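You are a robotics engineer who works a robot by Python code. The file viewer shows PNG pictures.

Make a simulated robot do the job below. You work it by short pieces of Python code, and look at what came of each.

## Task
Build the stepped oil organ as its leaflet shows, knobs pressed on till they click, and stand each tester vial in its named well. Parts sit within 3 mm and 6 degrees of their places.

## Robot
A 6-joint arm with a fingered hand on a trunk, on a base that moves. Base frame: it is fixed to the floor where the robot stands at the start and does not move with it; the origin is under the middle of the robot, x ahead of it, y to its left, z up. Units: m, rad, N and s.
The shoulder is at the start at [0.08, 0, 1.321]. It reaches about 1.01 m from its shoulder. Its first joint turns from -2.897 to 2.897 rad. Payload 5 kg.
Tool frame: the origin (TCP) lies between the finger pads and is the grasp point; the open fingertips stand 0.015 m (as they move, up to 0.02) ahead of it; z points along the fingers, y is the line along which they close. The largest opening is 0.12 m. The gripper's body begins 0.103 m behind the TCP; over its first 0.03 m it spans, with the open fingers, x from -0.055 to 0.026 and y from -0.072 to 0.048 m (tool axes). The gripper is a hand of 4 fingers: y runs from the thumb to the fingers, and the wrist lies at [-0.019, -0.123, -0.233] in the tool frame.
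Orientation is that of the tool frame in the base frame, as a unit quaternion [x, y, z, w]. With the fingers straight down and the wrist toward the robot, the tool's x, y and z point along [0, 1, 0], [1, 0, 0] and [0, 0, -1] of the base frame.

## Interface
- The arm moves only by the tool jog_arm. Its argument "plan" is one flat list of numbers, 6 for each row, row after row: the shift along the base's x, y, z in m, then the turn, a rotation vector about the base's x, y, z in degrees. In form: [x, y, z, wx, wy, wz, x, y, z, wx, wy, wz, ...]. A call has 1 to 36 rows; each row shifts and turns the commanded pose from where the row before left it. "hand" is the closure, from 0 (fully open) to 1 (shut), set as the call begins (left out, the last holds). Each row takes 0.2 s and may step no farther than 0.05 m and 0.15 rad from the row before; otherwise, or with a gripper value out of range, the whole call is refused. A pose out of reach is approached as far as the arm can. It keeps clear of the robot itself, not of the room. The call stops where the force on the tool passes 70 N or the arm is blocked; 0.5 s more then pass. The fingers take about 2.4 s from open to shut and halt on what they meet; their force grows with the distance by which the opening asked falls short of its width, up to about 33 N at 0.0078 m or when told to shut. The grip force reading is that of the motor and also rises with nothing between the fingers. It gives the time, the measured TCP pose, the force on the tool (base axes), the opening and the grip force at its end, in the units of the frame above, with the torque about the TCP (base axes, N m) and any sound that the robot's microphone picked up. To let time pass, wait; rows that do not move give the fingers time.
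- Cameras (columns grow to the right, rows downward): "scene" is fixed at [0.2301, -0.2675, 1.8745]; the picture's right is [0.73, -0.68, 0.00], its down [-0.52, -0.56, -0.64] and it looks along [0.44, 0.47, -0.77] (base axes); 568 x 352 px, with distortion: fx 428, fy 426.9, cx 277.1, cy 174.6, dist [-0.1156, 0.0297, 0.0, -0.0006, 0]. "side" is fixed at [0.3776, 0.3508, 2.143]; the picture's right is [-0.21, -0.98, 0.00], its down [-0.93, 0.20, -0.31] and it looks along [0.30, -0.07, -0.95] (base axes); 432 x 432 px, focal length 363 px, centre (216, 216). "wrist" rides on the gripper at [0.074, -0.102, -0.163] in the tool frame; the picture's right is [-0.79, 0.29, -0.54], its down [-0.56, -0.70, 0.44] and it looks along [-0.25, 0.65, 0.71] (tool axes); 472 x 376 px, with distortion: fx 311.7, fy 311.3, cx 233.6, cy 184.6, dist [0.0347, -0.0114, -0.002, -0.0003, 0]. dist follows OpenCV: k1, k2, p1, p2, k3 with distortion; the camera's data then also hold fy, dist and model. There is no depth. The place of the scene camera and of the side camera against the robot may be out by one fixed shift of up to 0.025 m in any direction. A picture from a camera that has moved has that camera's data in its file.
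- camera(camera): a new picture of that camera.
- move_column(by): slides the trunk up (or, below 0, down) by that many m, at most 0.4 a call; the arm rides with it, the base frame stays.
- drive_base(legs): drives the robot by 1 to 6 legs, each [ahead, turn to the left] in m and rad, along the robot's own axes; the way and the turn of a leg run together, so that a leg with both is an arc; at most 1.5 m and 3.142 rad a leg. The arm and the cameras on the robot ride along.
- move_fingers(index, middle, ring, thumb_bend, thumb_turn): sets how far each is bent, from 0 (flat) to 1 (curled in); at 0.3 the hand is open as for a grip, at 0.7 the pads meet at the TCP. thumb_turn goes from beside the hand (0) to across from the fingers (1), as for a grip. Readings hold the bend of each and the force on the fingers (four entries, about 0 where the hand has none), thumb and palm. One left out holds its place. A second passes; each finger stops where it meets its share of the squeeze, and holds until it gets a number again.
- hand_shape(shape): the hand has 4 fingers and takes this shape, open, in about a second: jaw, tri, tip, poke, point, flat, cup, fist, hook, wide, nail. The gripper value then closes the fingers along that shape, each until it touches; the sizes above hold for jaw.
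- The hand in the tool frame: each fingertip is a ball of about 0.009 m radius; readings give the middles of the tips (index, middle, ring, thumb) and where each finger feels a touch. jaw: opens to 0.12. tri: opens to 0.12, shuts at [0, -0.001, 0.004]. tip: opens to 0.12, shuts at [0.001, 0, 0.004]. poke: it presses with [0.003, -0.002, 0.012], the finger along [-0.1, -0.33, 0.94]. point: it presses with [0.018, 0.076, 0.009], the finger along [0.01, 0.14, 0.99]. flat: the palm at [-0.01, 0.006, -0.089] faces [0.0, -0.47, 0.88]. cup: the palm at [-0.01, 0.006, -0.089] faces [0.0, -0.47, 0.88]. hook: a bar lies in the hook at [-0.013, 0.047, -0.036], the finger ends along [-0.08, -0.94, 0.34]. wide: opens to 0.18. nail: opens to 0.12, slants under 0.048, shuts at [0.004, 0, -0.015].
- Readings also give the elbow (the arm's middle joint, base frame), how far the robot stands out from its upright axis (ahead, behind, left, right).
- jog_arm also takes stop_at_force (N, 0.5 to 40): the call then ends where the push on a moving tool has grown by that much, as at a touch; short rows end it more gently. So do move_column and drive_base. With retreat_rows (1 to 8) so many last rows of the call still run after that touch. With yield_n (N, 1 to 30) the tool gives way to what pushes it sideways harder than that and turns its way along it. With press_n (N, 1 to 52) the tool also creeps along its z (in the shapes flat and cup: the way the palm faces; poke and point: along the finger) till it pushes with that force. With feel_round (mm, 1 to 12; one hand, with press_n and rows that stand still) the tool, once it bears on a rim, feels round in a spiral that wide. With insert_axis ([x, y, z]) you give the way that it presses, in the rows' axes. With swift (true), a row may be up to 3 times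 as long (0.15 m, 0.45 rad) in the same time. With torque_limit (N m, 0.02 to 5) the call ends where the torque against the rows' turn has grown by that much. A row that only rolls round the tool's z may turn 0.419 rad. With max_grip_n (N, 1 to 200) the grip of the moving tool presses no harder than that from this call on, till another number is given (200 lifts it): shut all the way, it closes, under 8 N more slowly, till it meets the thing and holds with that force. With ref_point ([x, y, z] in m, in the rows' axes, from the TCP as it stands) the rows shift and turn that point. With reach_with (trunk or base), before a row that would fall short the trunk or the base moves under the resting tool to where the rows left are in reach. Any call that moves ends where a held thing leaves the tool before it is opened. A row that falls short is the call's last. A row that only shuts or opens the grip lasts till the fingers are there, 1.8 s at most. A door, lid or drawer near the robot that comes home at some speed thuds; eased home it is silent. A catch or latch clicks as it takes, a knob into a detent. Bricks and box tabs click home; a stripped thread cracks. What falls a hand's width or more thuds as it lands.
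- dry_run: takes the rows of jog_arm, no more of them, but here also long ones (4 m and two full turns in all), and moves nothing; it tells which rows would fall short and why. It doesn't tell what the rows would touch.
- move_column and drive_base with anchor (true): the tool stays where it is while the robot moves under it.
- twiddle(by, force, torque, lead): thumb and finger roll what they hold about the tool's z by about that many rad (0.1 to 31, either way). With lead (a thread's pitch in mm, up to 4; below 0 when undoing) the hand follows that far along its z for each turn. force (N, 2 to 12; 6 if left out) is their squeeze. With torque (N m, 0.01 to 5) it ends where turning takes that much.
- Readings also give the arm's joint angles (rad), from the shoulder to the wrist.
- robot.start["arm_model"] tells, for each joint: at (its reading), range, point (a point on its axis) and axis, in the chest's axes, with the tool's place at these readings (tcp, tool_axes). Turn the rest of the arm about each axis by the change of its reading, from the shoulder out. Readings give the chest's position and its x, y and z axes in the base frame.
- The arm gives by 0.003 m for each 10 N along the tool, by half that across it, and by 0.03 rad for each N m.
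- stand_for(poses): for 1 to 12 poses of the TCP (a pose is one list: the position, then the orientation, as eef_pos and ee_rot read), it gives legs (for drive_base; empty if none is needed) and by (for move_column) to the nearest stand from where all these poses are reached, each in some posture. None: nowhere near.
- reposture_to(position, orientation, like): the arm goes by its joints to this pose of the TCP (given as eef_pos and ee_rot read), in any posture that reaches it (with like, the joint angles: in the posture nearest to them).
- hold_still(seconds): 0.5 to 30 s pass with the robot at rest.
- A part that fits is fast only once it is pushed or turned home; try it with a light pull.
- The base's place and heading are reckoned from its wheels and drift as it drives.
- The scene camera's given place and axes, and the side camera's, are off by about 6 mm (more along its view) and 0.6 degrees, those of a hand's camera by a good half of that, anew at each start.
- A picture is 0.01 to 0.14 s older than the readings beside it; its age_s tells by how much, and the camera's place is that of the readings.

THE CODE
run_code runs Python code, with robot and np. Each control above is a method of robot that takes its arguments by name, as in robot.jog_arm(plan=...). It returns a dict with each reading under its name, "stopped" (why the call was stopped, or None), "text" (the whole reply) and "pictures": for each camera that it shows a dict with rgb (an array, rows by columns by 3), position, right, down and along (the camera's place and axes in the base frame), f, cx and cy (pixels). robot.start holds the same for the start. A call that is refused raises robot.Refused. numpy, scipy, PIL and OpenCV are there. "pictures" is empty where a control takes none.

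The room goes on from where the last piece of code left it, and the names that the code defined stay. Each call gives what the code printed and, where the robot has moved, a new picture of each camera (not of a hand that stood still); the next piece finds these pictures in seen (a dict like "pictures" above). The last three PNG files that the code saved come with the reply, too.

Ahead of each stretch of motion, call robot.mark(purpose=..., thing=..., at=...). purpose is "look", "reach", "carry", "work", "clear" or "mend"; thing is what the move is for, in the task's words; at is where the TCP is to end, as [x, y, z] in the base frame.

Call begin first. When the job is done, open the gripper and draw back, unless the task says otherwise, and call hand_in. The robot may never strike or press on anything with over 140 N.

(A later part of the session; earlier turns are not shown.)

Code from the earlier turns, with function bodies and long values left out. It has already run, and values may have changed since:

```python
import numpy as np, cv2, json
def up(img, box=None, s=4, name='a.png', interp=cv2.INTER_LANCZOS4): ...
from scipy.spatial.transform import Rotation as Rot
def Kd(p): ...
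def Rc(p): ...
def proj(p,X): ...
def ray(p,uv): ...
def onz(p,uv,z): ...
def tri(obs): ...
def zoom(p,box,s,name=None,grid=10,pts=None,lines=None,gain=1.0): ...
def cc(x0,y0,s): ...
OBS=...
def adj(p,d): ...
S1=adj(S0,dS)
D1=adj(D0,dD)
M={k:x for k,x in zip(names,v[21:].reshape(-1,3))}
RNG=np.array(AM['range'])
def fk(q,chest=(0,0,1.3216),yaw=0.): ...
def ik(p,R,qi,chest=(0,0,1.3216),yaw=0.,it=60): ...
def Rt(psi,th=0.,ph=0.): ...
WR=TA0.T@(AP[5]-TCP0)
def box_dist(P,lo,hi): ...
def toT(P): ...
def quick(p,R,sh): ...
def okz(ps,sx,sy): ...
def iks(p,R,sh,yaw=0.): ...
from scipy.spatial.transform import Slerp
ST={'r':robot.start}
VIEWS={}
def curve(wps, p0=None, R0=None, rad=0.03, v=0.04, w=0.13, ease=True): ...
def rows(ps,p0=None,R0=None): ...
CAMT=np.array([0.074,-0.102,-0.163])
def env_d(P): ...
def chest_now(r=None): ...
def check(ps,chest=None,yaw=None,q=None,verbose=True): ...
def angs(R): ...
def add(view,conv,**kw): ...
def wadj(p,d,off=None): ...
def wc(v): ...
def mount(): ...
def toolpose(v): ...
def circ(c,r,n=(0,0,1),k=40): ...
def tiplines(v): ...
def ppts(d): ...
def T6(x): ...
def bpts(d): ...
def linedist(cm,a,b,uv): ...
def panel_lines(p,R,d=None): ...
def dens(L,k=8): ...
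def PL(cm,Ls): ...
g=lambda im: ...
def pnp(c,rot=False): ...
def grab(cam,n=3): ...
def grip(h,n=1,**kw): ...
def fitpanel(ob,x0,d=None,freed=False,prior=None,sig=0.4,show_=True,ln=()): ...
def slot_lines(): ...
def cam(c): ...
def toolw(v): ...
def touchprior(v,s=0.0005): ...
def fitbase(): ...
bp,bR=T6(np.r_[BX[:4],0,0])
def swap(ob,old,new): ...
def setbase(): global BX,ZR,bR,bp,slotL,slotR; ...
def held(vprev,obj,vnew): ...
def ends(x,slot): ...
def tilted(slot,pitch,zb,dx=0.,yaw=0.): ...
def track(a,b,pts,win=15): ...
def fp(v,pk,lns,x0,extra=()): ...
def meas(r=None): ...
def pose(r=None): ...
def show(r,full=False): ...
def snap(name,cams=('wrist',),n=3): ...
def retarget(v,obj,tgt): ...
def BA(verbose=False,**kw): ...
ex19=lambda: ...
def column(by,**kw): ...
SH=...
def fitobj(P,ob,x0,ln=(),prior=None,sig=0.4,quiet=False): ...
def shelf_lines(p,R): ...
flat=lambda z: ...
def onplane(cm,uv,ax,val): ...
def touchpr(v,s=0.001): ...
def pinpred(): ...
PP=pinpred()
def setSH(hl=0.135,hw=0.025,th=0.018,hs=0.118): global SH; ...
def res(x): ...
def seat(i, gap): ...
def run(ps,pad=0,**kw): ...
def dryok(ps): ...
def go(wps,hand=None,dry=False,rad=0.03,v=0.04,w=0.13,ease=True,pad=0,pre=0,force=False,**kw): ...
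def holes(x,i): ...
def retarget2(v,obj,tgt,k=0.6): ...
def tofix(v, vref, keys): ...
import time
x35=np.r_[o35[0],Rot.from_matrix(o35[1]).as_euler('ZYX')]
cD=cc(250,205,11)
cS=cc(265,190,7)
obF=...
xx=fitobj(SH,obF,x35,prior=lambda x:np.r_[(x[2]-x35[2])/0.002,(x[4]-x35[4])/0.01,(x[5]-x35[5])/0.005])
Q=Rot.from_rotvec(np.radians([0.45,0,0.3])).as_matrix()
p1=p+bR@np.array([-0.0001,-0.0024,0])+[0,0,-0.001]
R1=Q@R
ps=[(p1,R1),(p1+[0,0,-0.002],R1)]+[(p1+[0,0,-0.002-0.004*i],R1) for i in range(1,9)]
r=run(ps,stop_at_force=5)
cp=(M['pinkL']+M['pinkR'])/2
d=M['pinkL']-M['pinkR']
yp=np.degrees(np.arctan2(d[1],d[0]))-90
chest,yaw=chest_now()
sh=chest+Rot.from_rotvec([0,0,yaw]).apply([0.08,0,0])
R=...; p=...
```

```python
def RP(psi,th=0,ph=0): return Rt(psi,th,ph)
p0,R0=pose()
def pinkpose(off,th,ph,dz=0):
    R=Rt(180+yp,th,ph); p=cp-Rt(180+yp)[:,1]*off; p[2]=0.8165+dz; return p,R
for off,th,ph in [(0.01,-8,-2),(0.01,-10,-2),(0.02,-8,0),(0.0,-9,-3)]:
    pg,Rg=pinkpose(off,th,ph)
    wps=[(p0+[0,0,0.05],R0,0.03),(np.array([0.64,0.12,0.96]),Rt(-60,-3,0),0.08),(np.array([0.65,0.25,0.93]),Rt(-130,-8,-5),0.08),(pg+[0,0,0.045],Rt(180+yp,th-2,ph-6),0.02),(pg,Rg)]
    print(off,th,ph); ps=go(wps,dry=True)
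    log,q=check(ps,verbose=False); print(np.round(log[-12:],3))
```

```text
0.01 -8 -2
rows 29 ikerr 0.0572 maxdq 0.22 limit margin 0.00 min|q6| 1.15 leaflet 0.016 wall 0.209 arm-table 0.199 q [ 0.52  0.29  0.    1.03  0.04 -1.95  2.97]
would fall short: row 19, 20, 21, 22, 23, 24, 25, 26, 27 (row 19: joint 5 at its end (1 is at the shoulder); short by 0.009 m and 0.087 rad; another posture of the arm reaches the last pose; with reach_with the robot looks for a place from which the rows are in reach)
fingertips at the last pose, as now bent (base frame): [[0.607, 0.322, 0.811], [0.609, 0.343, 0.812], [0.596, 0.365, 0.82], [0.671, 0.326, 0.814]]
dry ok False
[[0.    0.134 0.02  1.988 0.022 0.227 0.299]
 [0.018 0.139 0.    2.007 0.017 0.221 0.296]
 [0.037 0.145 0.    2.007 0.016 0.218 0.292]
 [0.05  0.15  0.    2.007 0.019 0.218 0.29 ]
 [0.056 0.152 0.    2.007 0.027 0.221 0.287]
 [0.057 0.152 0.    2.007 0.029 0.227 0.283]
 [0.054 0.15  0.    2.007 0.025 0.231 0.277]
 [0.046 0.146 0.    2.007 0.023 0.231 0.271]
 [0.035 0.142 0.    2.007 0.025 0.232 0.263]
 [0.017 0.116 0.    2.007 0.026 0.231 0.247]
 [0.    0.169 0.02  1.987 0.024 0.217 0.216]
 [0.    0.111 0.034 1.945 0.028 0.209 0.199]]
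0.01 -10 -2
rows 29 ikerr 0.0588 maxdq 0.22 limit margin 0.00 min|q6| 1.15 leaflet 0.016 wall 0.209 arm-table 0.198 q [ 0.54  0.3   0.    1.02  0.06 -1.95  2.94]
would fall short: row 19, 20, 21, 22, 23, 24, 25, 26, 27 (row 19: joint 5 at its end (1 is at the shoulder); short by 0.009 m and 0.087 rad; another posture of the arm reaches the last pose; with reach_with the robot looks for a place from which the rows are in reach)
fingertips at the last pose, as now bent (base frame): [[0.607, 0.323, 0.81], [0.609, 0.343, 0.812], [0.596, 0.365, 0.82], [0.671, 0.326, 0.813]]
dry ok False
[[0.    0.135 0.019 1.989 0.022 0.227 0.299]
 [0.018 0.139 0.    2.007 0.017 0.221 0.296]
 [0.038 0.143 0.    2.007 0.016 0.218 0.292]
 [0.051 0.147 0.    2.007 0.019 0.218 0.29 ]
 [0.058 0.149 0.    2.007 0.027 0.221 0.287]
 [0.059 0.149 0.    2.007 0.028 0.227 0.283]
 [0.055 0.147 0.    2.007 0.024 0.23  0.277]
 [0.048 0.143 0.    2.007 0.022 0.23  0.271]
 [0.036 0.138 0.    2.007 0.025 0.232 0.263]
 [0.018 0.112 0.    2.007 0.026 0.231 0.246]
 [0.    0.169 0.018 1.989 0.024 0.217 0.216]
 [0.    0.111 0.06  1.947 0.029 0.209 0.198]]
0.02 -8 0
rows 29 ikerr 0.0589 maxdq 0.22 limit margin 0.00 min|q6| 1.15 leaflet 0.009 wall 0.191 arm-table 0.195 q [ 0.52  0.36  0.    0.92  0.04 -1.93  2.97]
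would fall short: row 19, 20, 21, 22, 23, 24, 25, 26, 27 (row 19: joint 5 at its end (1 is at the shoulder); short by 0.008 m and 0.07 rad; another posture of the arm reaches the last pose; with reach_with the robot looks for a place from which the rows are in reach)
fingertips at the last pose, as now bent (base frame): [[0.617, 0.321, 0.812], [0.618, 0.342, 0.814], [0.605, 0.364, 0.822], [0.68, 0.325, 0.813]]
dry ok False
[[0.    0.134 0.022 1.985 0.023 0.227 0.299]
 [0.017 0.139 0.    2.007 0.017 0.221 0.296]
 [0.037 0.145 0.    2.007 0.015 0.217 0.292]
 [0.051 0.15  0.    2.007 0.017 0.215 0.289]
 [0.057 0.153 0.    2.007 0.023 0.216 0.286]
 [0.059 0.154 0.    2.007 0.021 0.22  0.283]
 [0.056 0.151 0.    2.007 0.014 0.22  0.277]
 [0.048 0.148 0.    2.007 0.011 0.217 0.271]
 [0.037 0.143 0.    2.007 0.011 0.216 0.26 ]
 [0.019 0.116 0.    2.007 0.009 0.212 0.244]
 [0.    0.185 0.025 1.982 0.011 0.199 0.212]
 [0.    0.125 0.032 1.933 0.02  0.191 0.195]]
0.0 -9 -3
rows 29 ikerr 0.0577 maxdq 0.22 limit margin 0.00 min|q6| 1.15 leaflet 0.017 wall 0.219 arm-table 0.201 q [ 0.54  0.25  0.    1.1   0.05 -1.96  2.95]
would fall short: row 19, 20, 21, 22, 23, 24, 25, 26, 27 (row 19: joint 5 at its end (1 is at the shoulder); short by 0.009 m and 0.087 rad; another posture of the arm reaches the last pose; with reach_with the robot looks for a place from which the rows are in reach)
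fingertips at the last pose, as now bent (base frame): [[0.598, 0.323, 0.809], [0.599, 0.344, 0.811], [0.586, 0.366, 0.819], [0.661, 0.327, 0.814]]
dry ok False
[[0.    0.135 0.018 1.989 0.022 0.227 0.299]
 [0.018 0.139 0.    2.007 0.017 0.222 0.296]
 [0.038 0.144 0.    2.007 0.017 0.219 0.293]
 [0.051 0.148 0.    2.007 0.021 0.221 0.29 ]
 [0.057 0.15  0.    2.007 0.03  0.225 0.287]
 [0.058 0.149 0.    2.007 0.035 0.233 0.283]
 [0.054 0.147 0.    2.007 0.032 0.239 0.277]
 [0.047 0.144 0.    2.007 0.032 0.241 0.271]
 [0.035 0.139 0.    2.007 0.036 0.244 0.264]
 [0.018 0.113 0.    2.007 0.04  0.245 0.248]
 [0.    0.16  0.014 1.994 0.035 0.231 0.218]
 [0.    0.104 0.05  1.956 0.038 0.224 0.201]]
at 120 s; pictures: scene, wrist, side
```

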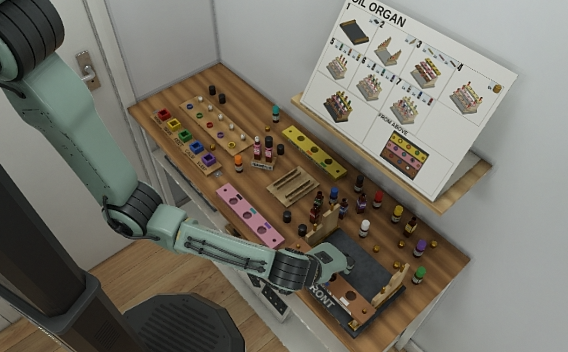

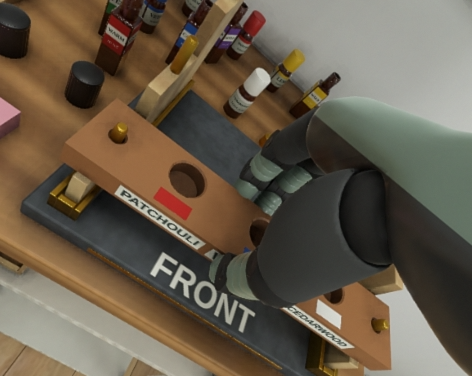

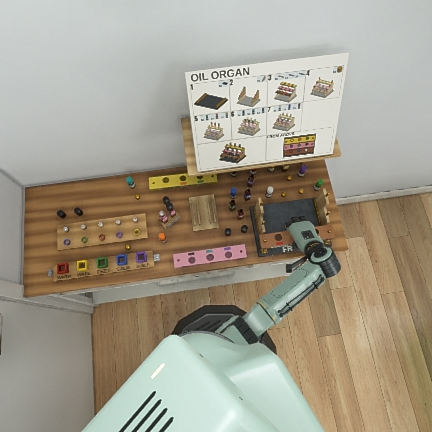

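```python
RNG0=RNG.copy()
def qfree(p,R,qi=(0.54,0.3,0,1.0,0.05,-1.9,2.9),chest_=None):
    global RNG
    RNG=RNG0.copy(); RNG[5]=[-3,3]; RNG[6]=[-5,5]
    try: q,e=ik(np.array(p),R,qi,chest if chest_ is None else chest_,yaw)
    finally: RNG=RNG0.copy()
    return q,e
for psi,pos in [(-183,(0.655,0.325)),(-165,(0.655,0.325)),(-150,(0.655,0.325)),(-135,(0.655,0.325)),(-135,(0.62,0.25)),(-110,(0.655,0.325))]:
    print('psi',psi,pos)
    for z in (0.83,0.86,0.89,0.93):
        o=[]
        for ph in (10,0,-10,-20,-30):
            R=Rt(psi,-9,ph); p=np.r_[pos,z]; q,e=qfree(p,R,(0.54,0.3,0,1.0,0.05,-1.9,2.9+np.radians(183+psi)*-1))
            o.append('%5.2f/%4.2f/%.3f%s'%(q[5],q[6],env_d(p+R@WR)[0],'!' if e>1e-3 else ' '))
        print('  z',z,' '.join(o))
```

```text
psi -183 (0.655, 0.325)
  z 0.83 -1.99/2.95/0.075  -2.01/2.95/0.073  -1.94/2.95/0.102  -1.83/2.94/0.138  -1.68/2.93/0.177 
  z 0.86 -2.13/2.95/0.046  -2.11/2.96/0.058  -2.04/2.96/0.094  -1.92/2.95/0.133  -1.77/2.94/0.173 
  z 0.89 -2.24/2.95/0.021  -2.21/2.96/0.054  -2.13/2.97/0.095  -2.01/2.96/0.139  -1.86/2.95/0.181 
  z 0.93 -2.38/2.96/0.016  -2.33/2.97/0.061  -2.24/2.98/0.107  -2.13/2.98/0.152  -1.97/2.97/0.196 
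psi -165 (0.655, 0.325)
  z 0.83 -2.00/2.73/0.076  -2.01/2.70/0.074  -1.95/2.68/0.100  -1.85/2.65/0.134  -1.72/2.61/0.171 
  z 0.86 -2.13/2.70/0.048  -2.11/2.69/0.058  -2.04/2.67/0.092  -1.94/2.65/0.128  -1.80/2.62/0.167 
  z 0.89 -2.24/2.68/0.024  -2.20/2.67/0.055  -2.13/2.67/0.093  -2.03/2.65/0.135  -1.89/2.62/0.174 
  z 0.93 -2.37/2.65/0.020  -2.32/2.65/0.062  -2.25/2.66/0.105  -2.14/2.65/0.147  -2.01/2.63/0.189 
psi -150 (0.655, 0.325)
  z 0.83 -2.00/2.54/0.091  -1.99/2.49/0.083  -1.93/2.45/0.104  -1.84/2.41/0.133  -1.73/2.35/0.165 
  z 0.86 -2.11/2.50/0.070  -2.08/2.46/0.070  -2.02/2.44/0.097  -1.93/2.40/0.127  -1.82/2.35/0.161 
  z 0.89 -2.21/2.45/0.056  -2.17/2.43/0.067  -2.11/2.42/0.098  -2.02/2.39/0.134  -1.90/2.36/0.169 
  z 0.93 -2.33/2.39/0.055  -2.29/2.39/0.073  -2.22/2.39/0.109  -2.13/2.38/0.146  -2.02/2.36/0.183 
psi -135 (0.655, 0.325)
  z 0.83 -1.97/2.34/0.121  -1.95/2.28/0.106  -1.89/2.23/0.113  -1.81/2.17/0.134  -1.73/2.09/0.160 
  z 0.86 -2.07/2.29/0.106  -2.04/2.24/0.096  -1.98/2.20/0.109  -1.90/2.15/0.129  -1.81/2.09/0.156 
  z 0.89 -2.16/2.23/0.098  -2.12/2.20/0.094  -2.06/2.17/0.109  -1.99/2.14/0.135  -1.90/2.09/0.163 
  z 0.93 -2.27/2.15/0.097  -2.23/2.14/0.098  -2.17/2.13/0.118  -2.10/2.12/0.148  -2.02/2.09/0.177 
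psi -135 (0.62, 0.25)
  z 0.83 -1.94/2.17/0.116  -1.90/2.10/0.123  -1.84/2.03/0.139  -1.78/1.95/0.161  -1.72/1.87/0.187 
  z 0.86 -2.03/2.11/0.100  -1.98/2.05/0.113  -1.93/2.00/0.132  -1.87/1.94/0.156  -1.80/1.86/0.183 
  z 0.89 -2.10/2.04/0.091  -2.06/2.00/0.107  -2.01/1.96/0.133  -1.95/1.91/0.163  -1.89/1.85/0.191 
  z 0.93 -2.20/1.96/0.090  -2.17/1.94/0.117  -2.12/1.92/0.147  -2.07/1.89/0.177  -2.01/1.84/0.207 
psi -110 (0.655, 0.325)
  z 0.83 -1.86/2.02/0.180  -1.82/1.94/0.155  -1.78/1.86/0.143  -1.74/1.77/0.143  -1.70/1.68/0.152 
  z 0.86 -1.94/1.96/0.170  -1.90/1.89/0.148  -1.86/1.82/0.139  -1.82/1.75/0.137  -1.79/1.67/0.148 
  z 0.89 -2.02/1.89/0.165  -1.98/1.84/0.147  -1.94/1.78/0.139  -1.91/1.72/0.144  -1.87/1.66/0.156 
  z 0.93 -2.11/1.80/0.165  -2.08/1.77/0.150  -2.05/1.73/0.147  -2.02/1.69/0.156  -1.99/1.64/0.169
at 120 s; pictures: none, as the robot has not moved
```

```python
# ---- obstacle model: vertical cylinders (x,y,r,z0,z1) and boxes (centre,R,half)
CYL={}
for k in ('white','green','purple','blue','orange','teal','red','yellow','black'): CYL[k]=[M[k][0],M[k][1],0.0125,0.80,0.8665]
for k in ('sqY','sqB','sqG','sqP','sqR'): CYL[k]=[M[k][0],M[k][1],0.0195,0.80,0.862]; CYL[k+'n']=[M[k][0],M[k][1],0.009,0.86,0.885]
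for k,xy in dict(cap3=(0.723,0.177),cap4=(0.72,0.235),cap2=(0.922,0.79),cap1=(0.925,0.854),cap5=(0.87,0.44)).items(): CYL[k]=[xy[0],xy[1],0.015,0.80,0.83]
CYL['sample']=[0.80,0.45,0.045,0.80,0.905]
for k in ('k1','k2','k3','k4','k5','k6'): CYL[k]=[M[k][0],M[k][1],0.0095,0.80,0.818]
for k in PP: CYL['pin'+k]=[PP[k][0],PP[k][1],0.0037,PP[k][2]-0.028,PP[k][2]]
BOX={}
def setbox(n,c,R,h): BOX[n]=(np.array(c,float),R,np.array(h,float))
bc=(PP['L2']+PP['R2'])/2
setbox('plate',[bc[0]+0.002,bc[1],0.8105],bR,[0.1,0.14,0.0105])
for s in 'LR':
    for i in (1,2,3):
        pt=PP[s+str(i)]; zt=pt[2]-0.0275
        setbox('side'+s+str(i),[pt[0],pt[1],(zt+0.82)/2],bR,[0.030,0.0047,(zt-0.82)/2])
    pt=PP[s+'2']; setbox('slot'+s,[pt[0],pt[1],0.827],bR,[0.094,0.011,0.0075])
def shelfbox(n,p,R): setbox(n,p+R@np.array([0,0,-0.0085]),R,[0.0245,0.135,0.0085])
shelfbox('brown',*seat(1,-0.0275))
shelfbox('pink',cp+[0,0,0.0005],Rot.from_euler('z',yp,degrees=True).as_matrix())
cy_=(M['yelL']+M['yelR'])/2; d=M['yelL']-M['yelR']; yy=np.degrees(np.arctan2(d[1],d[0]))-90
shelfbox('yelsh',cy_+[0,0,0.0005],Rot.from_euler('z',yy,degrees=True).as_matrix())
setbox('rack',[0.82,0.315,0.813],bR,[0.075,0.055,0.014])
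def obs_d(P,skip=()):
    P=np.atleast_2d(P); out={}
    for k,(x,y,r,z0,z1) in CYL.items():
        if k in skip: continue
        a=np.hypot(P[:,0]-x,P[:,1]-y)-r; b=np.maximum(P[:,2]-z1,z0-P[:,2])
        out[k]=np.hypot(np.maximum(a,0),np.maximum(b,0))+np.minimum(np.maximum(a,b),0)
    for k,(c,R,h) in BOX.items():
        if k in skip: continue
        q=np.abs((P-c)@R)-h; out[k]=np.linalg.norm(np.maximum(q,0),axis=1)+np.minimum(q.max(1),0)
    d=env_d(P); out['leaflet']=d[0]; out['wall']=d[1]-0.0015
    if 'table' not in skip: out['table']=d[2]
    return out
def hand_sph(tips):
    S=[]
    for i,t in enumerate(np.array(tips)):
        if i<3:
            kn=np.array([t[0],min(t[1]+0.027,0.077),-0.04]); m=np.array([t[0],0.038,-0.088])
            mid=(t+kn)/2+[0,0.003,0]
            S+=[np.r_[t,0.0105],np.r_[(t+mid)/2,0.0105],np.r_[mid,0.011],np.r_[(mid+kn)/2,0.011],np.r_[kn,0.011],np.r_[(kn+m)/2,0.012],np.r_[m,0.013]]
        else:
            a=t+[0,-0.012,-0.02]; b=np.array([0.003,min(t[1]-0.02,-0.045),-0.055])
            S+=[np.r_[t,0.011],np.r_[(t+a)/2,0.012],np.r_[a,0.013],np.r_[(a+b)/2,0.016],np.r_[b,0.019],np.r_[0.003,-0.045,-0.085,0.024]]
    S+=[np.r_[-0.015,0.015,-0.105,0.04],np.r_[-0.015,-0.03,-0.125,0.043],np.r_[-0.017,-0.075,-0.175,0.043],np.r_[WR,0.055],np.r_[CAMT*1.08,0.025]]
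    return np.array(S)
def clear(ps,S,skip=(),n=4,verbose=True,sub=2):
    pp=[]
    for (a,Ra),(b,Rb) in zip(ps[:-1],ps[1:]):
        sl=Slerp([0,1],Rot.from_matrix([Ra,Rb]))
        for t in np.arange(sub)/sub: pp.append((a*(1-t)+b*t,sl(t).as_matrix()))
    pp.append(ps[-1])
    P=np.concatenate([p+S[:,:3]@R.T for p,R in pp]); rr=np.tile(S[:,3],len(pp))
    o=[]
    for k,d in obs_d(P,skip).items():
        d=d-rr; j=d.argmin(); o.append((round(float(d[j])*1000,1),k,round(j//len(S)/sub,1),int(j%len(S))))
    o.sort()
    if verbose: print('  clear mm (thing,row,sphere):',o[:n])
    return o
def shelf_sph(pt,Rtool,po,Ro):
    L=np.array([[x,y,-0.0085] for x in (-0.018,0.018) for y in np.linspace(-0.129,0.129,14)])
    return np.c_[(po+L@Ro.T-pt)@Rtool,np.full(len(L),0.0095)]
tips_open=[[0.007,0.0615,0.004],[-0.0135,0.0615,0.0045],[-0.036,0.065,0.0],[-0.001,-0.04,0.004]]
HS=hand_sph(tips_open)
Rg=Rt(180+yp,-9,0); R_=Rt(180+yp); pg=cp-R_[:,1]*0.01+R_[:,0]*0.0035; pg[2]=0.8166
ppre=pg+[0,0,0.040]; Rpre=Rt(180+yp,-10,-17)
wps=[(p0+[0,0,0.05],R0,0.03),(np.array([0.625,0.11,0.945]),Rt(-50,-3,-3),0.08),(np.array([0.63,0.23,0.895]),Rt(-115,-9,-12),0.08),(ppre,Rpre)]
ps=go(wps,dry=True); clear(ps,HS); log,q=check(ps,verbose=False); print(np.round(log[:,3],2))
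ps2=curve([(pg+[0,0,0.018],Rt(180+yp,-9.5,-7.5)),(pg,Rg)],ppre,Rpre,v=0.008,w=0.06); log,q=check(ps2,q=q); print(np.round(log[:,3],2)); clear(ps2,HS)
print(dryok(ps+ps2[1::2]))
```

```text
rows 28 ikerr 0.0000 maxdq 0.22 limit margin 0.00 min|q6| 1.18 leaflet 0.052 wall 0.245 arm-table 0.259 q [ 0.58  0.08  0.    1.49  0.1  -1.95  2.94]
dry ok True
  clear mm (thing,row,sphere): [(3.1, 'brown', np.float64(15.0), 0), (6.3, 'pinL1', np.float64(13.5), 0), (18.0, 'pink', np.float64(27.0), 0), (23.2, 'sideL1', np.float64(15.0), 0)]
[1.29 1.35 1.34 1.28 1.23 1.2  1.18 1.19 1.23 1.29 1.36 1.44 1.52 1.61 1.69 1.77 1.83 1.89 1.93 1.96 1.98 2.   2.01 2.01 2.   1.98 1.96 1.95]
rows 7 ikerr 0.0000 maxdq 0.11 limit margin 0.03 min|q6| 1.95 leaflet 0.025 wall 0.201 arm-table 0.195 q [ 0.53  0.33  0.    0.96  0.04 -1.95  2.95]
[1.96 1.97 1.98 1.98 1.97 1.96 1.95]
  clear mm (thing,row,sphere): [(1.8, 'table', np.float64(6.0), 21), (14.5, 'pink', np.float64(6.0), 21), (22.5, 'rack', np.float64(6.0), 23), (25.1, 'leaflet', np.float64(5.0), 30)]
True
at 120 s; pictures: scene, wrist, side
```

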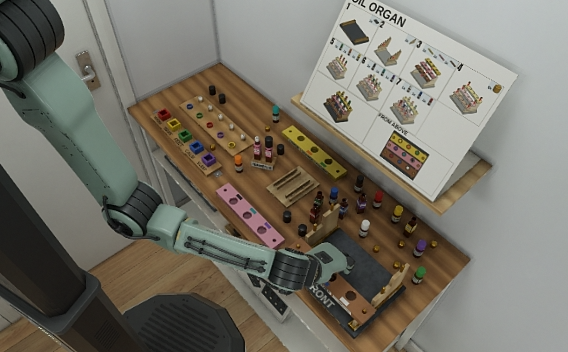

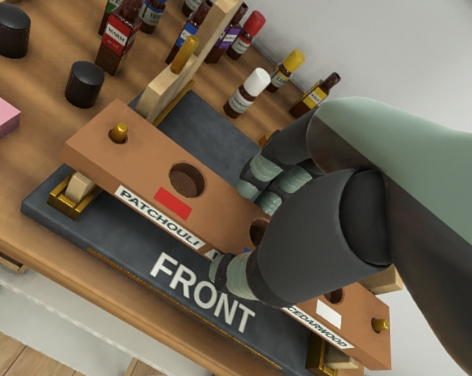

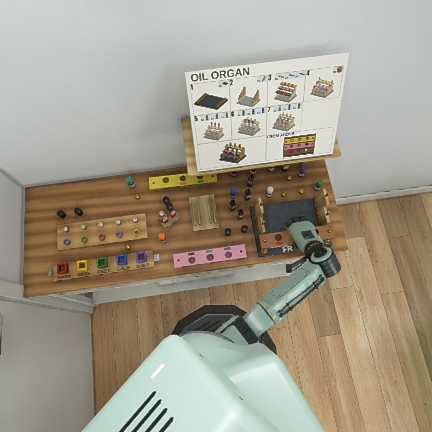

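```python
def score(wps,S,skip=(),p0_=None,R0_=None,q_=None,r0=0,r1=0,jw=0.25,**kw):
    ps=curve(wps,p0_,R0_,ease=False,v=0.05,w=0.2,**kw); log,q=check(ps,verbose=False,q=q_)
    c=clear(ps[r0:len(ps)-r1],S,skip,verbose=False,sub=1)[0][0]/1000
    return min(c,log[:,2].min()*jw-log[:,0].max()*2),len(ps),c,log[:,2].min()
def search(mk,x0,sg,fn,it=120,seed=0,cap=0.018):
    rng=np.random.default_rng(seed); x=np.array(x0,float); f=lambda x:(lambda s:(min(s[0],cap)-0.0002*s[1],s))(fn(mk(x)))
    b,bs=f(x)
    for i in range(it):
        y=x+rng.normal(size=len(x))*np.array(sg)*(rng.random(len(x))<0.5)*(1 if i<it*0.6 else 0.5); s,ss=f(y)
        if s>b: x,b,bs=y,s,ss
    print(np.round(x,3),bs); return x
t0=time.time()
mk=lambda x:[(p0+[0,0,0.05],R0,0.03),(x[0:3],Rt(*x[3:6]),0.08),(x[6:9],Rt(*x[9:12]),0.08),(pg+[x[12],0,x[13]],Rt(180+yp,-10,x[14]))]
x=search(mk,[0.625,0.13,0.95,-50,-3,-3,0.63,0.26,0.895,-112,-9,-16,0,0.04,-20],[.01,.015,.008,8,2,3]*2+[0.001,0.002,1.5],lambda w:score(w,HS,r0=2),it=100)
print(time.time()-t0)
wps=mk(x); ps=go(wps,dry=True); clear(ps[3:],HS); log,q=check(ps,verbose=False); print(np.round(log[:,3],2))
```

```text
[  0.661   0.185   0.972 -57.384  -2.678  -0.822   0.618   0.276   0.886 -80.306  -7.911 -18.016  -0.004   0.037 -20.255] (np.float64(0.01686346729280317), 18, 0.0173, np.float64(0.06753243267966358))
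7.003575563430786
rows 29 ikerr 0.0000 maxdq 0.25 limit margin 0.07 min|q6| 1.18 leaflet 0.070 wall 0.261 arm-table 0.259 q [ 0.59  0.04  0.    1.55  0.11 -1.9   2.93]
dry ok True
  clear mm (thing,row,sphere): [(17.3, 'pink', np.float64(25.0), 0), (17.4, 'table', np.float64(25.0), 0), (18.2, 'pinL2', np.float64(5.5), 0), (26.6, 'sideL3', np.float64(4.0), 0)]
[1.29 1.35 1.33 1.27 1.22 1.19 1.18 1.21 1.28 1.37 1.46 1.55 1.62 1.67 1.72 1.76 1.8  1.83 1.86 1.89 1.91 1.92 1.93 1.94 1.94 1.93 1.92 1.91 1.9 ]
at 120 s; pictures: scene, wrist, side
```

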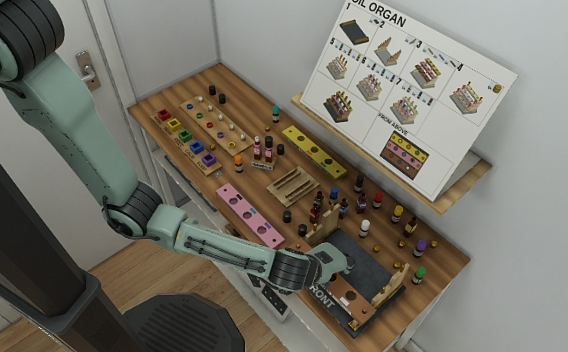

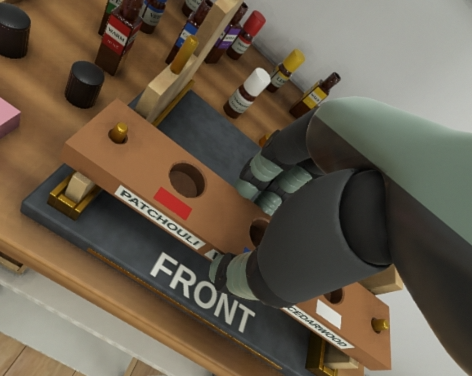

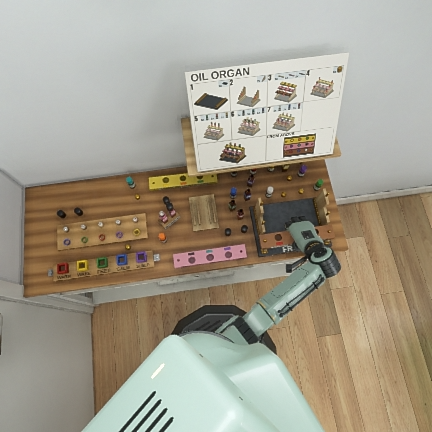

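```python
Rz=lambda a:Rot.from_euler('z',a,degrees=True).as_matrix()
opink=(cp+[0,0,0.0005],Rz(180+yp))
def toolfor(pt,Rt0,obj,tgt):
    Q=tgt[1]@obj[1].T; return tgt[0]+Q@(pt-obj[0]),Q@Rt0
pe,Re=toolfor(pg,Rg,opink,seat(2,0.03)); print(pe,angs(Re))
tips_c=[[0.007,0.0405,0.004],[-0.0135,0.0405,0.0045],[-0.036,0.065,0.0],[-0.001,-0.0215,0.004]]
HP=np.r_[hand_sph(tips_c),shelf_sph(pg,Rg,*opink)]
qg,_=ik(pg,Rg,[0.53,0.33,0,0.96,0.04,-1.95,2.95],chest,yaw)
mk2=lambda x:[(pg+[0,0,0.02],Rt(180+yp,-9,-8),0.01),(pg+[x[12],0,x[13]],Rt(180+yp,-9,x[14]),0.03),(x[0:3],Rt(*x[3:6]),0.08),(x[6:9],Rt(*x[9:12]),0.08),(pe,Re)]
x2=search(mk2,[0.61,0.30,0.90,-110,-9,-18,0.64,0.17,0.98,-45,-9,-5,-0.01,0.055,-23],[.012,.015,.008,8,2,3]*2+[0.003,0.003,1.5],lambda w:score(w,HP,('pink',),pg,Rg,qg,r0=3),it=250,cap=0.025)
psr=curve(mk2(x2),pg,Rg); log,q=check(psr,q=qg); clear(psr[4:],HP,('pink',),n=6); print(np.round(log[:,3],2))
allp=ps[::2]+[ps[-1],(pg,Rg)]+psr[::2]+[psr[-1]]; print(len(allp)); print(dryok(allp))
```

```text
[0.6899 0.0061 0.9734] [-3.07 -9.   -0.  ]
[  0.621   0.273   0.911 -79.927  11.265 -26.137   0.618   0.197   0.958 -26.987   5.32    3.102  -0.027   0.013 -19.906] (np.float64(0.014224041299645607), 20, 0.0179, np.float64(0.05694397082598934))
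rows 32 ikerr 0.0000 maxdq 0.18 limit margin 0.03 min|q6| 1.14 leaflet 0.025 wall 0.212 arm-table 0.206 q [ 1.28  0.18  0.    1.64  0.42 -1.3  -0.95]
  clear mm (thing,row,sphere): [(8.0, 'table', np.float64(0.0), 0), (18.7, 'sideR3', np.float64(27.0), 47), (19.0, 'sideL3', np.float64(27.0), 58), (24.3, 'pinR2', np.float64(25.5), 46), (26.5, 'cap3', np.float64(5.0), 59), (27.4, 'pinL3', np.float64(27.0), 58)]
[1.97 1.98 1.91 1.85 1.84 1.84 1.82 1.8  1.78 1.75 1.72 1.68 1.64 1.6  1.56 1.52 1.49 1.45 1.41 1.36 1.3  1.25 1.2  1.16 1.14 1.16 1.19 1.23 1.27 1.29 1.3
 1.3 ]
34
True
at 120 s; pictures: scene, wrist, side
```

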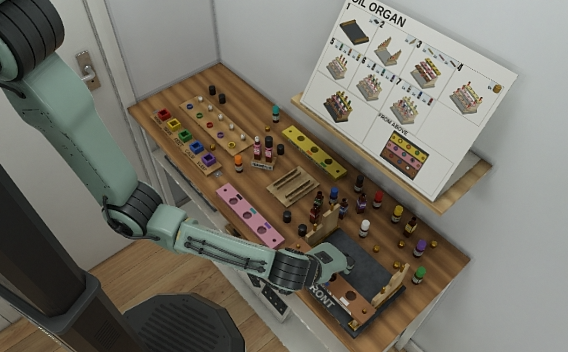

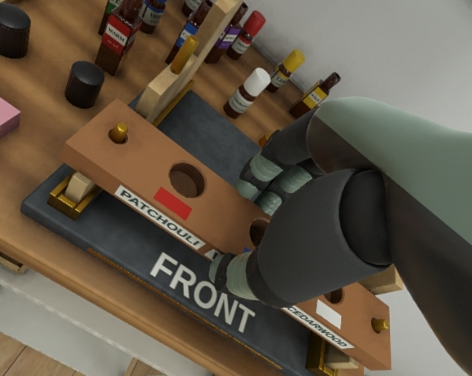

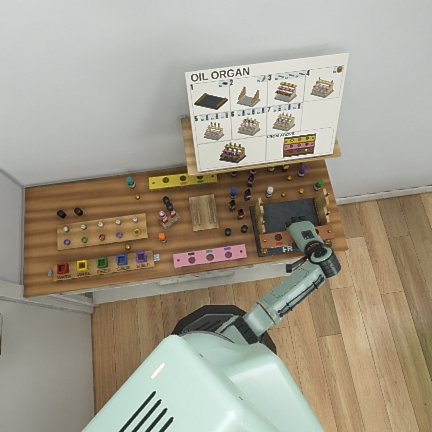

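```python
robot.mark(purpose='clear',thing='brown shelf',at=[float(v) for v in p0+[0,0,0.05]])
r=show(robot.move_fingers(index=0.35,middle=0.35,thumb_bend=0.52)); print(r['bend'],r['fingertips'],r['finger forces'])
x[0]=0.65; x[13]=0.040; x[8]=0.892
wps=mk(x)
robot.mark(purpose='reach',thing='pink shelf',at=[float(v) for v in pg])
ps=go(wps,dry=True); o=clear(ps[3:],hand_sph(r['fingertips']))
assert o[0][0]>12 and max(r['finger forces'])<1
r=go(wps,pad=1)
snap('v37',('wrist','scene','side'))
zoom(VIEWS['v37']['wrist'],(0,0,472,376),2.5,'c.png',grid=0,lines=PL(cam('v37'),shelf_lines(*opink)))
```

```text
t 121.3 stop: None p [0.6227 0.0235 0.8762] ang [-1.   -0.47 -0.24] F [0.7, 0.1, -0.7] T [-0.02, 0.0, 0.01] w 0.0839 gf 0.1
    mean force : [-0.08, 0.35, -0.24]
[0.36, 0.35, 0.33, 0.49, 1.0] [[0.0068, 0.0615, 0.0053], [-0.0137, 0.0624, 0.0035], [-0.0357, 0.0648, 0.0003], [-0.0003, -0.0382, 0.0024]] [0.1, 0.0, 0.0, 0.0, 0.1, 0.0]
rows 29 ikerr 0.0000 maxdq 0.25 limit margin 0.06 min|q6| 1.18 leaflet 0.068 wall 0.261 arm-table 0.261 q [ 0.59  0.04  0.    1.56  0.11 -1.91  2.94]
dry ok True
  clear mm (thing,row,sphere): [(17.7, 'pink', np.float64(25.0), 0), (19.2, 'table', np.float64(25.0), 0), (19.9, 'pinL2', np.float64(4.5), 0), (33.7, 'sideL3', np.float64(4.0), 0)]
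rows 29 ikerr 0.0000 maxdq 0.25 limit margin 0.06 min|q6| 1.18 leaflet 0.068 wall 0.261 arm-table 0.261 q [ 0.59  0.04  0.    1.56  0.11 -1.91  2.94]
t 127.7 stop: None p [0.6542 0.3211 0.8563] ang [176.44  -9.89 -20.64] F [-0.3, -0.4, -0.9] T [0.02, -0.04, -0.03] w 0.0832 gf 0.0
    meas-cmd [ 0.2  0.4 -0.3] [-0.14 -0.37 -0.24]
at 128 s; pictures: scene, wrist, side, c.png
```

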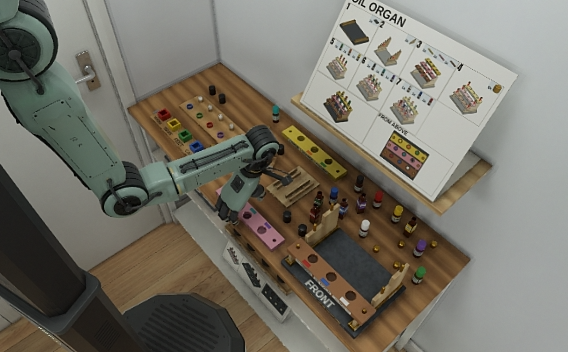

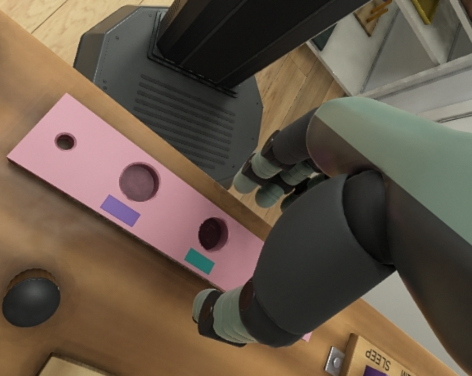

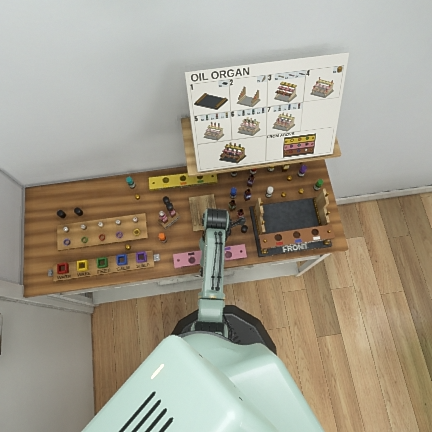

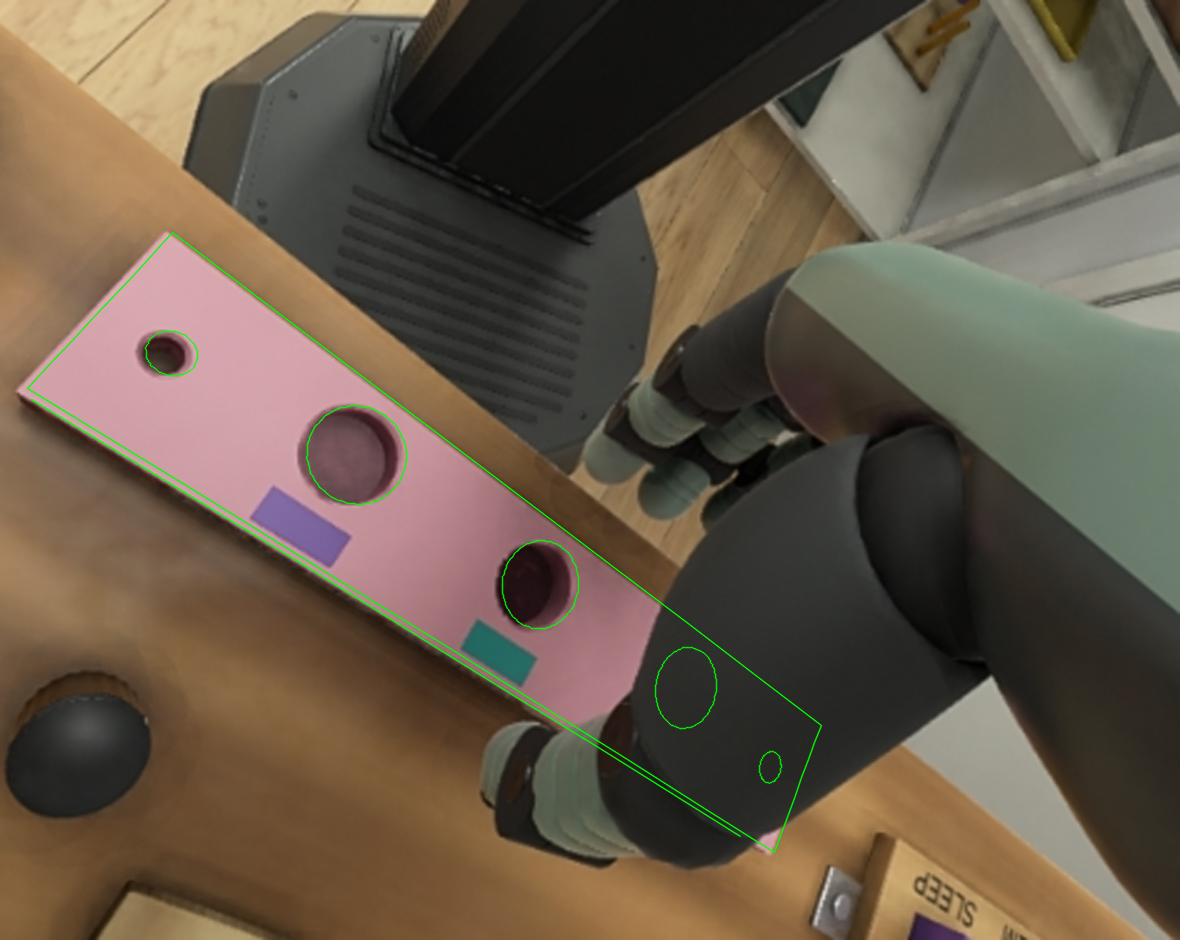

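```python
pg=pg+[0.0005,-0.001,0]
wps=[(pg+[0,0,0.018],Rt(180+yp,-9.5,-8.5)),(pg,Rg)]
ps=go(wps,dry=True,v=0.008,w=0.07); clear(ps,HS)
r=go(wps,v=0.008,w=0.07,stop_at_force=4)
print(r['finger forces'])
assert abs(meas()[0][2]-0.8166)<0.003
r=show(robot.move_fingers(index=0.6,middle=0.6,thumb_bend=0.75)); print(r['bend'],r['fingertips'],r['finger forces'])
snap('v38',('wrist',))
zoom(VIEWS['v38']['wrist'],(0,0,472,376),2.5,'c.png',grid=0,lines=PL(cam('v38'),shelf_lines(*opink)))
```

```text
rows 8 ikerr 0.0000 maxdq 0.11 limit margin 0.04 min|q6| 1.92 leaflet 0.025 wall 0.201 arm-table 0.195 q [ 0.54  0.33  0.    0.96  0.04 -1.95  2.94]
dry ok True
  clear mm (thing,row,sphere): [(1.7, 'table', np.float64(7.0), 0), (15.1, 'pink', np.float64(7.0), 21), (21.9, 'rack', np.float64(7.0), 23), (24.9, 'leaflet', np.float64(6.0), 30)]
rows 8 ikerr 0.0000 maxdq 0.11 limit margin 0.04 min|q6| 1.92 leaflet 0.025 wall 0.201 arm-table 0.195 q [ 0.54  0.33  0.    0.96  0.04 -1.95  2.94]
t 129.9 stop: None p [0.6598 0.3204 0.8166] ang [176.87  -8.81  -0.6 ] F [-1.2, 0.0, 0.4] T [0.06, -0.01, 0.02] w 0.0832 gf 0.0
    meas-cmd [1.3 0.7 0. ] [-0.23 -0.58  0.17]
[0.0, 0.1, 0.0, 0.0, 0.0, 0.0]
t 131.2 stop: None p [0.6595 0.32   0.8188] ang [176.56  -8.87  -0.38] F [0.8, 0.2, 4.5] T [0.05, 0.0, -0.11] w 0.0494 gf 18.7
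    mean force : [0.16, 0.6, 2.76]
    touch : [[0.01, 0.0418, 0.0058], [-0.0154, 0.0415, 0.0062], None, [-0.001, -0.0091, 0.0037]]
[0.43, 0.43, 0.33, 0.69, 1.0] [[0.0105, 0.0474, 0.0058], [-0.014, 0.0475, 0.0062], [-0.0357, 0.0648, 0.0003], [0.0001, -0.0156, 0.0048]] [10.3, 7.5, 0.0, 0.1, 18.9, 0.0]
at 131 s; pictures: scene, wrist, side, c.png
```

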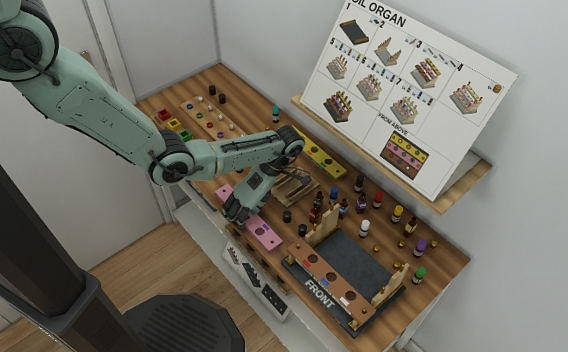

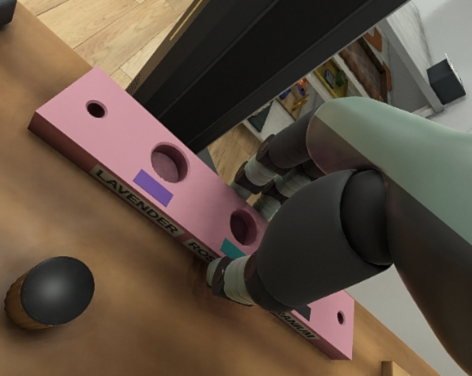

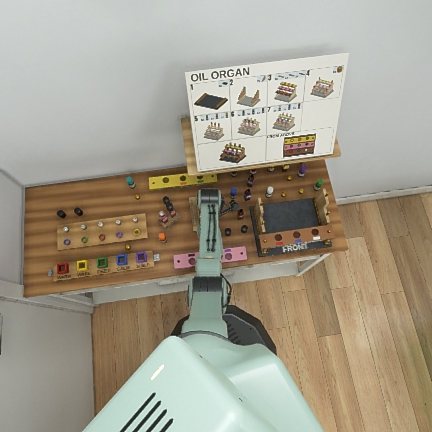

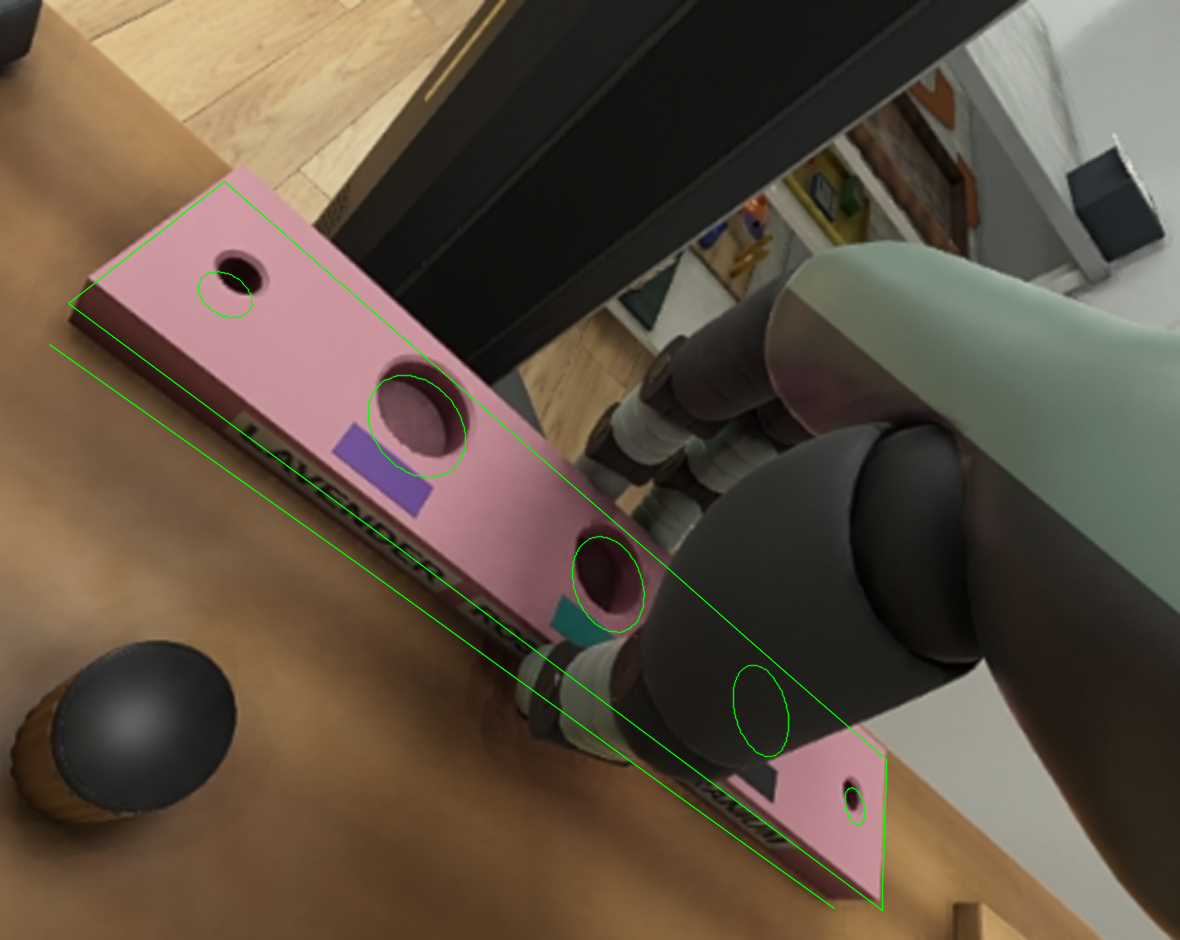

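```python
w=VIEWS['v38']['wrist']
zoom(w,(20,55,220,205),6,'a.png',gain=1.3)
zoom(w,(280,270,380,376),9,'b.png',gain=1.3)
```

```text
at 131 s; pictures: a.png, b.png
```

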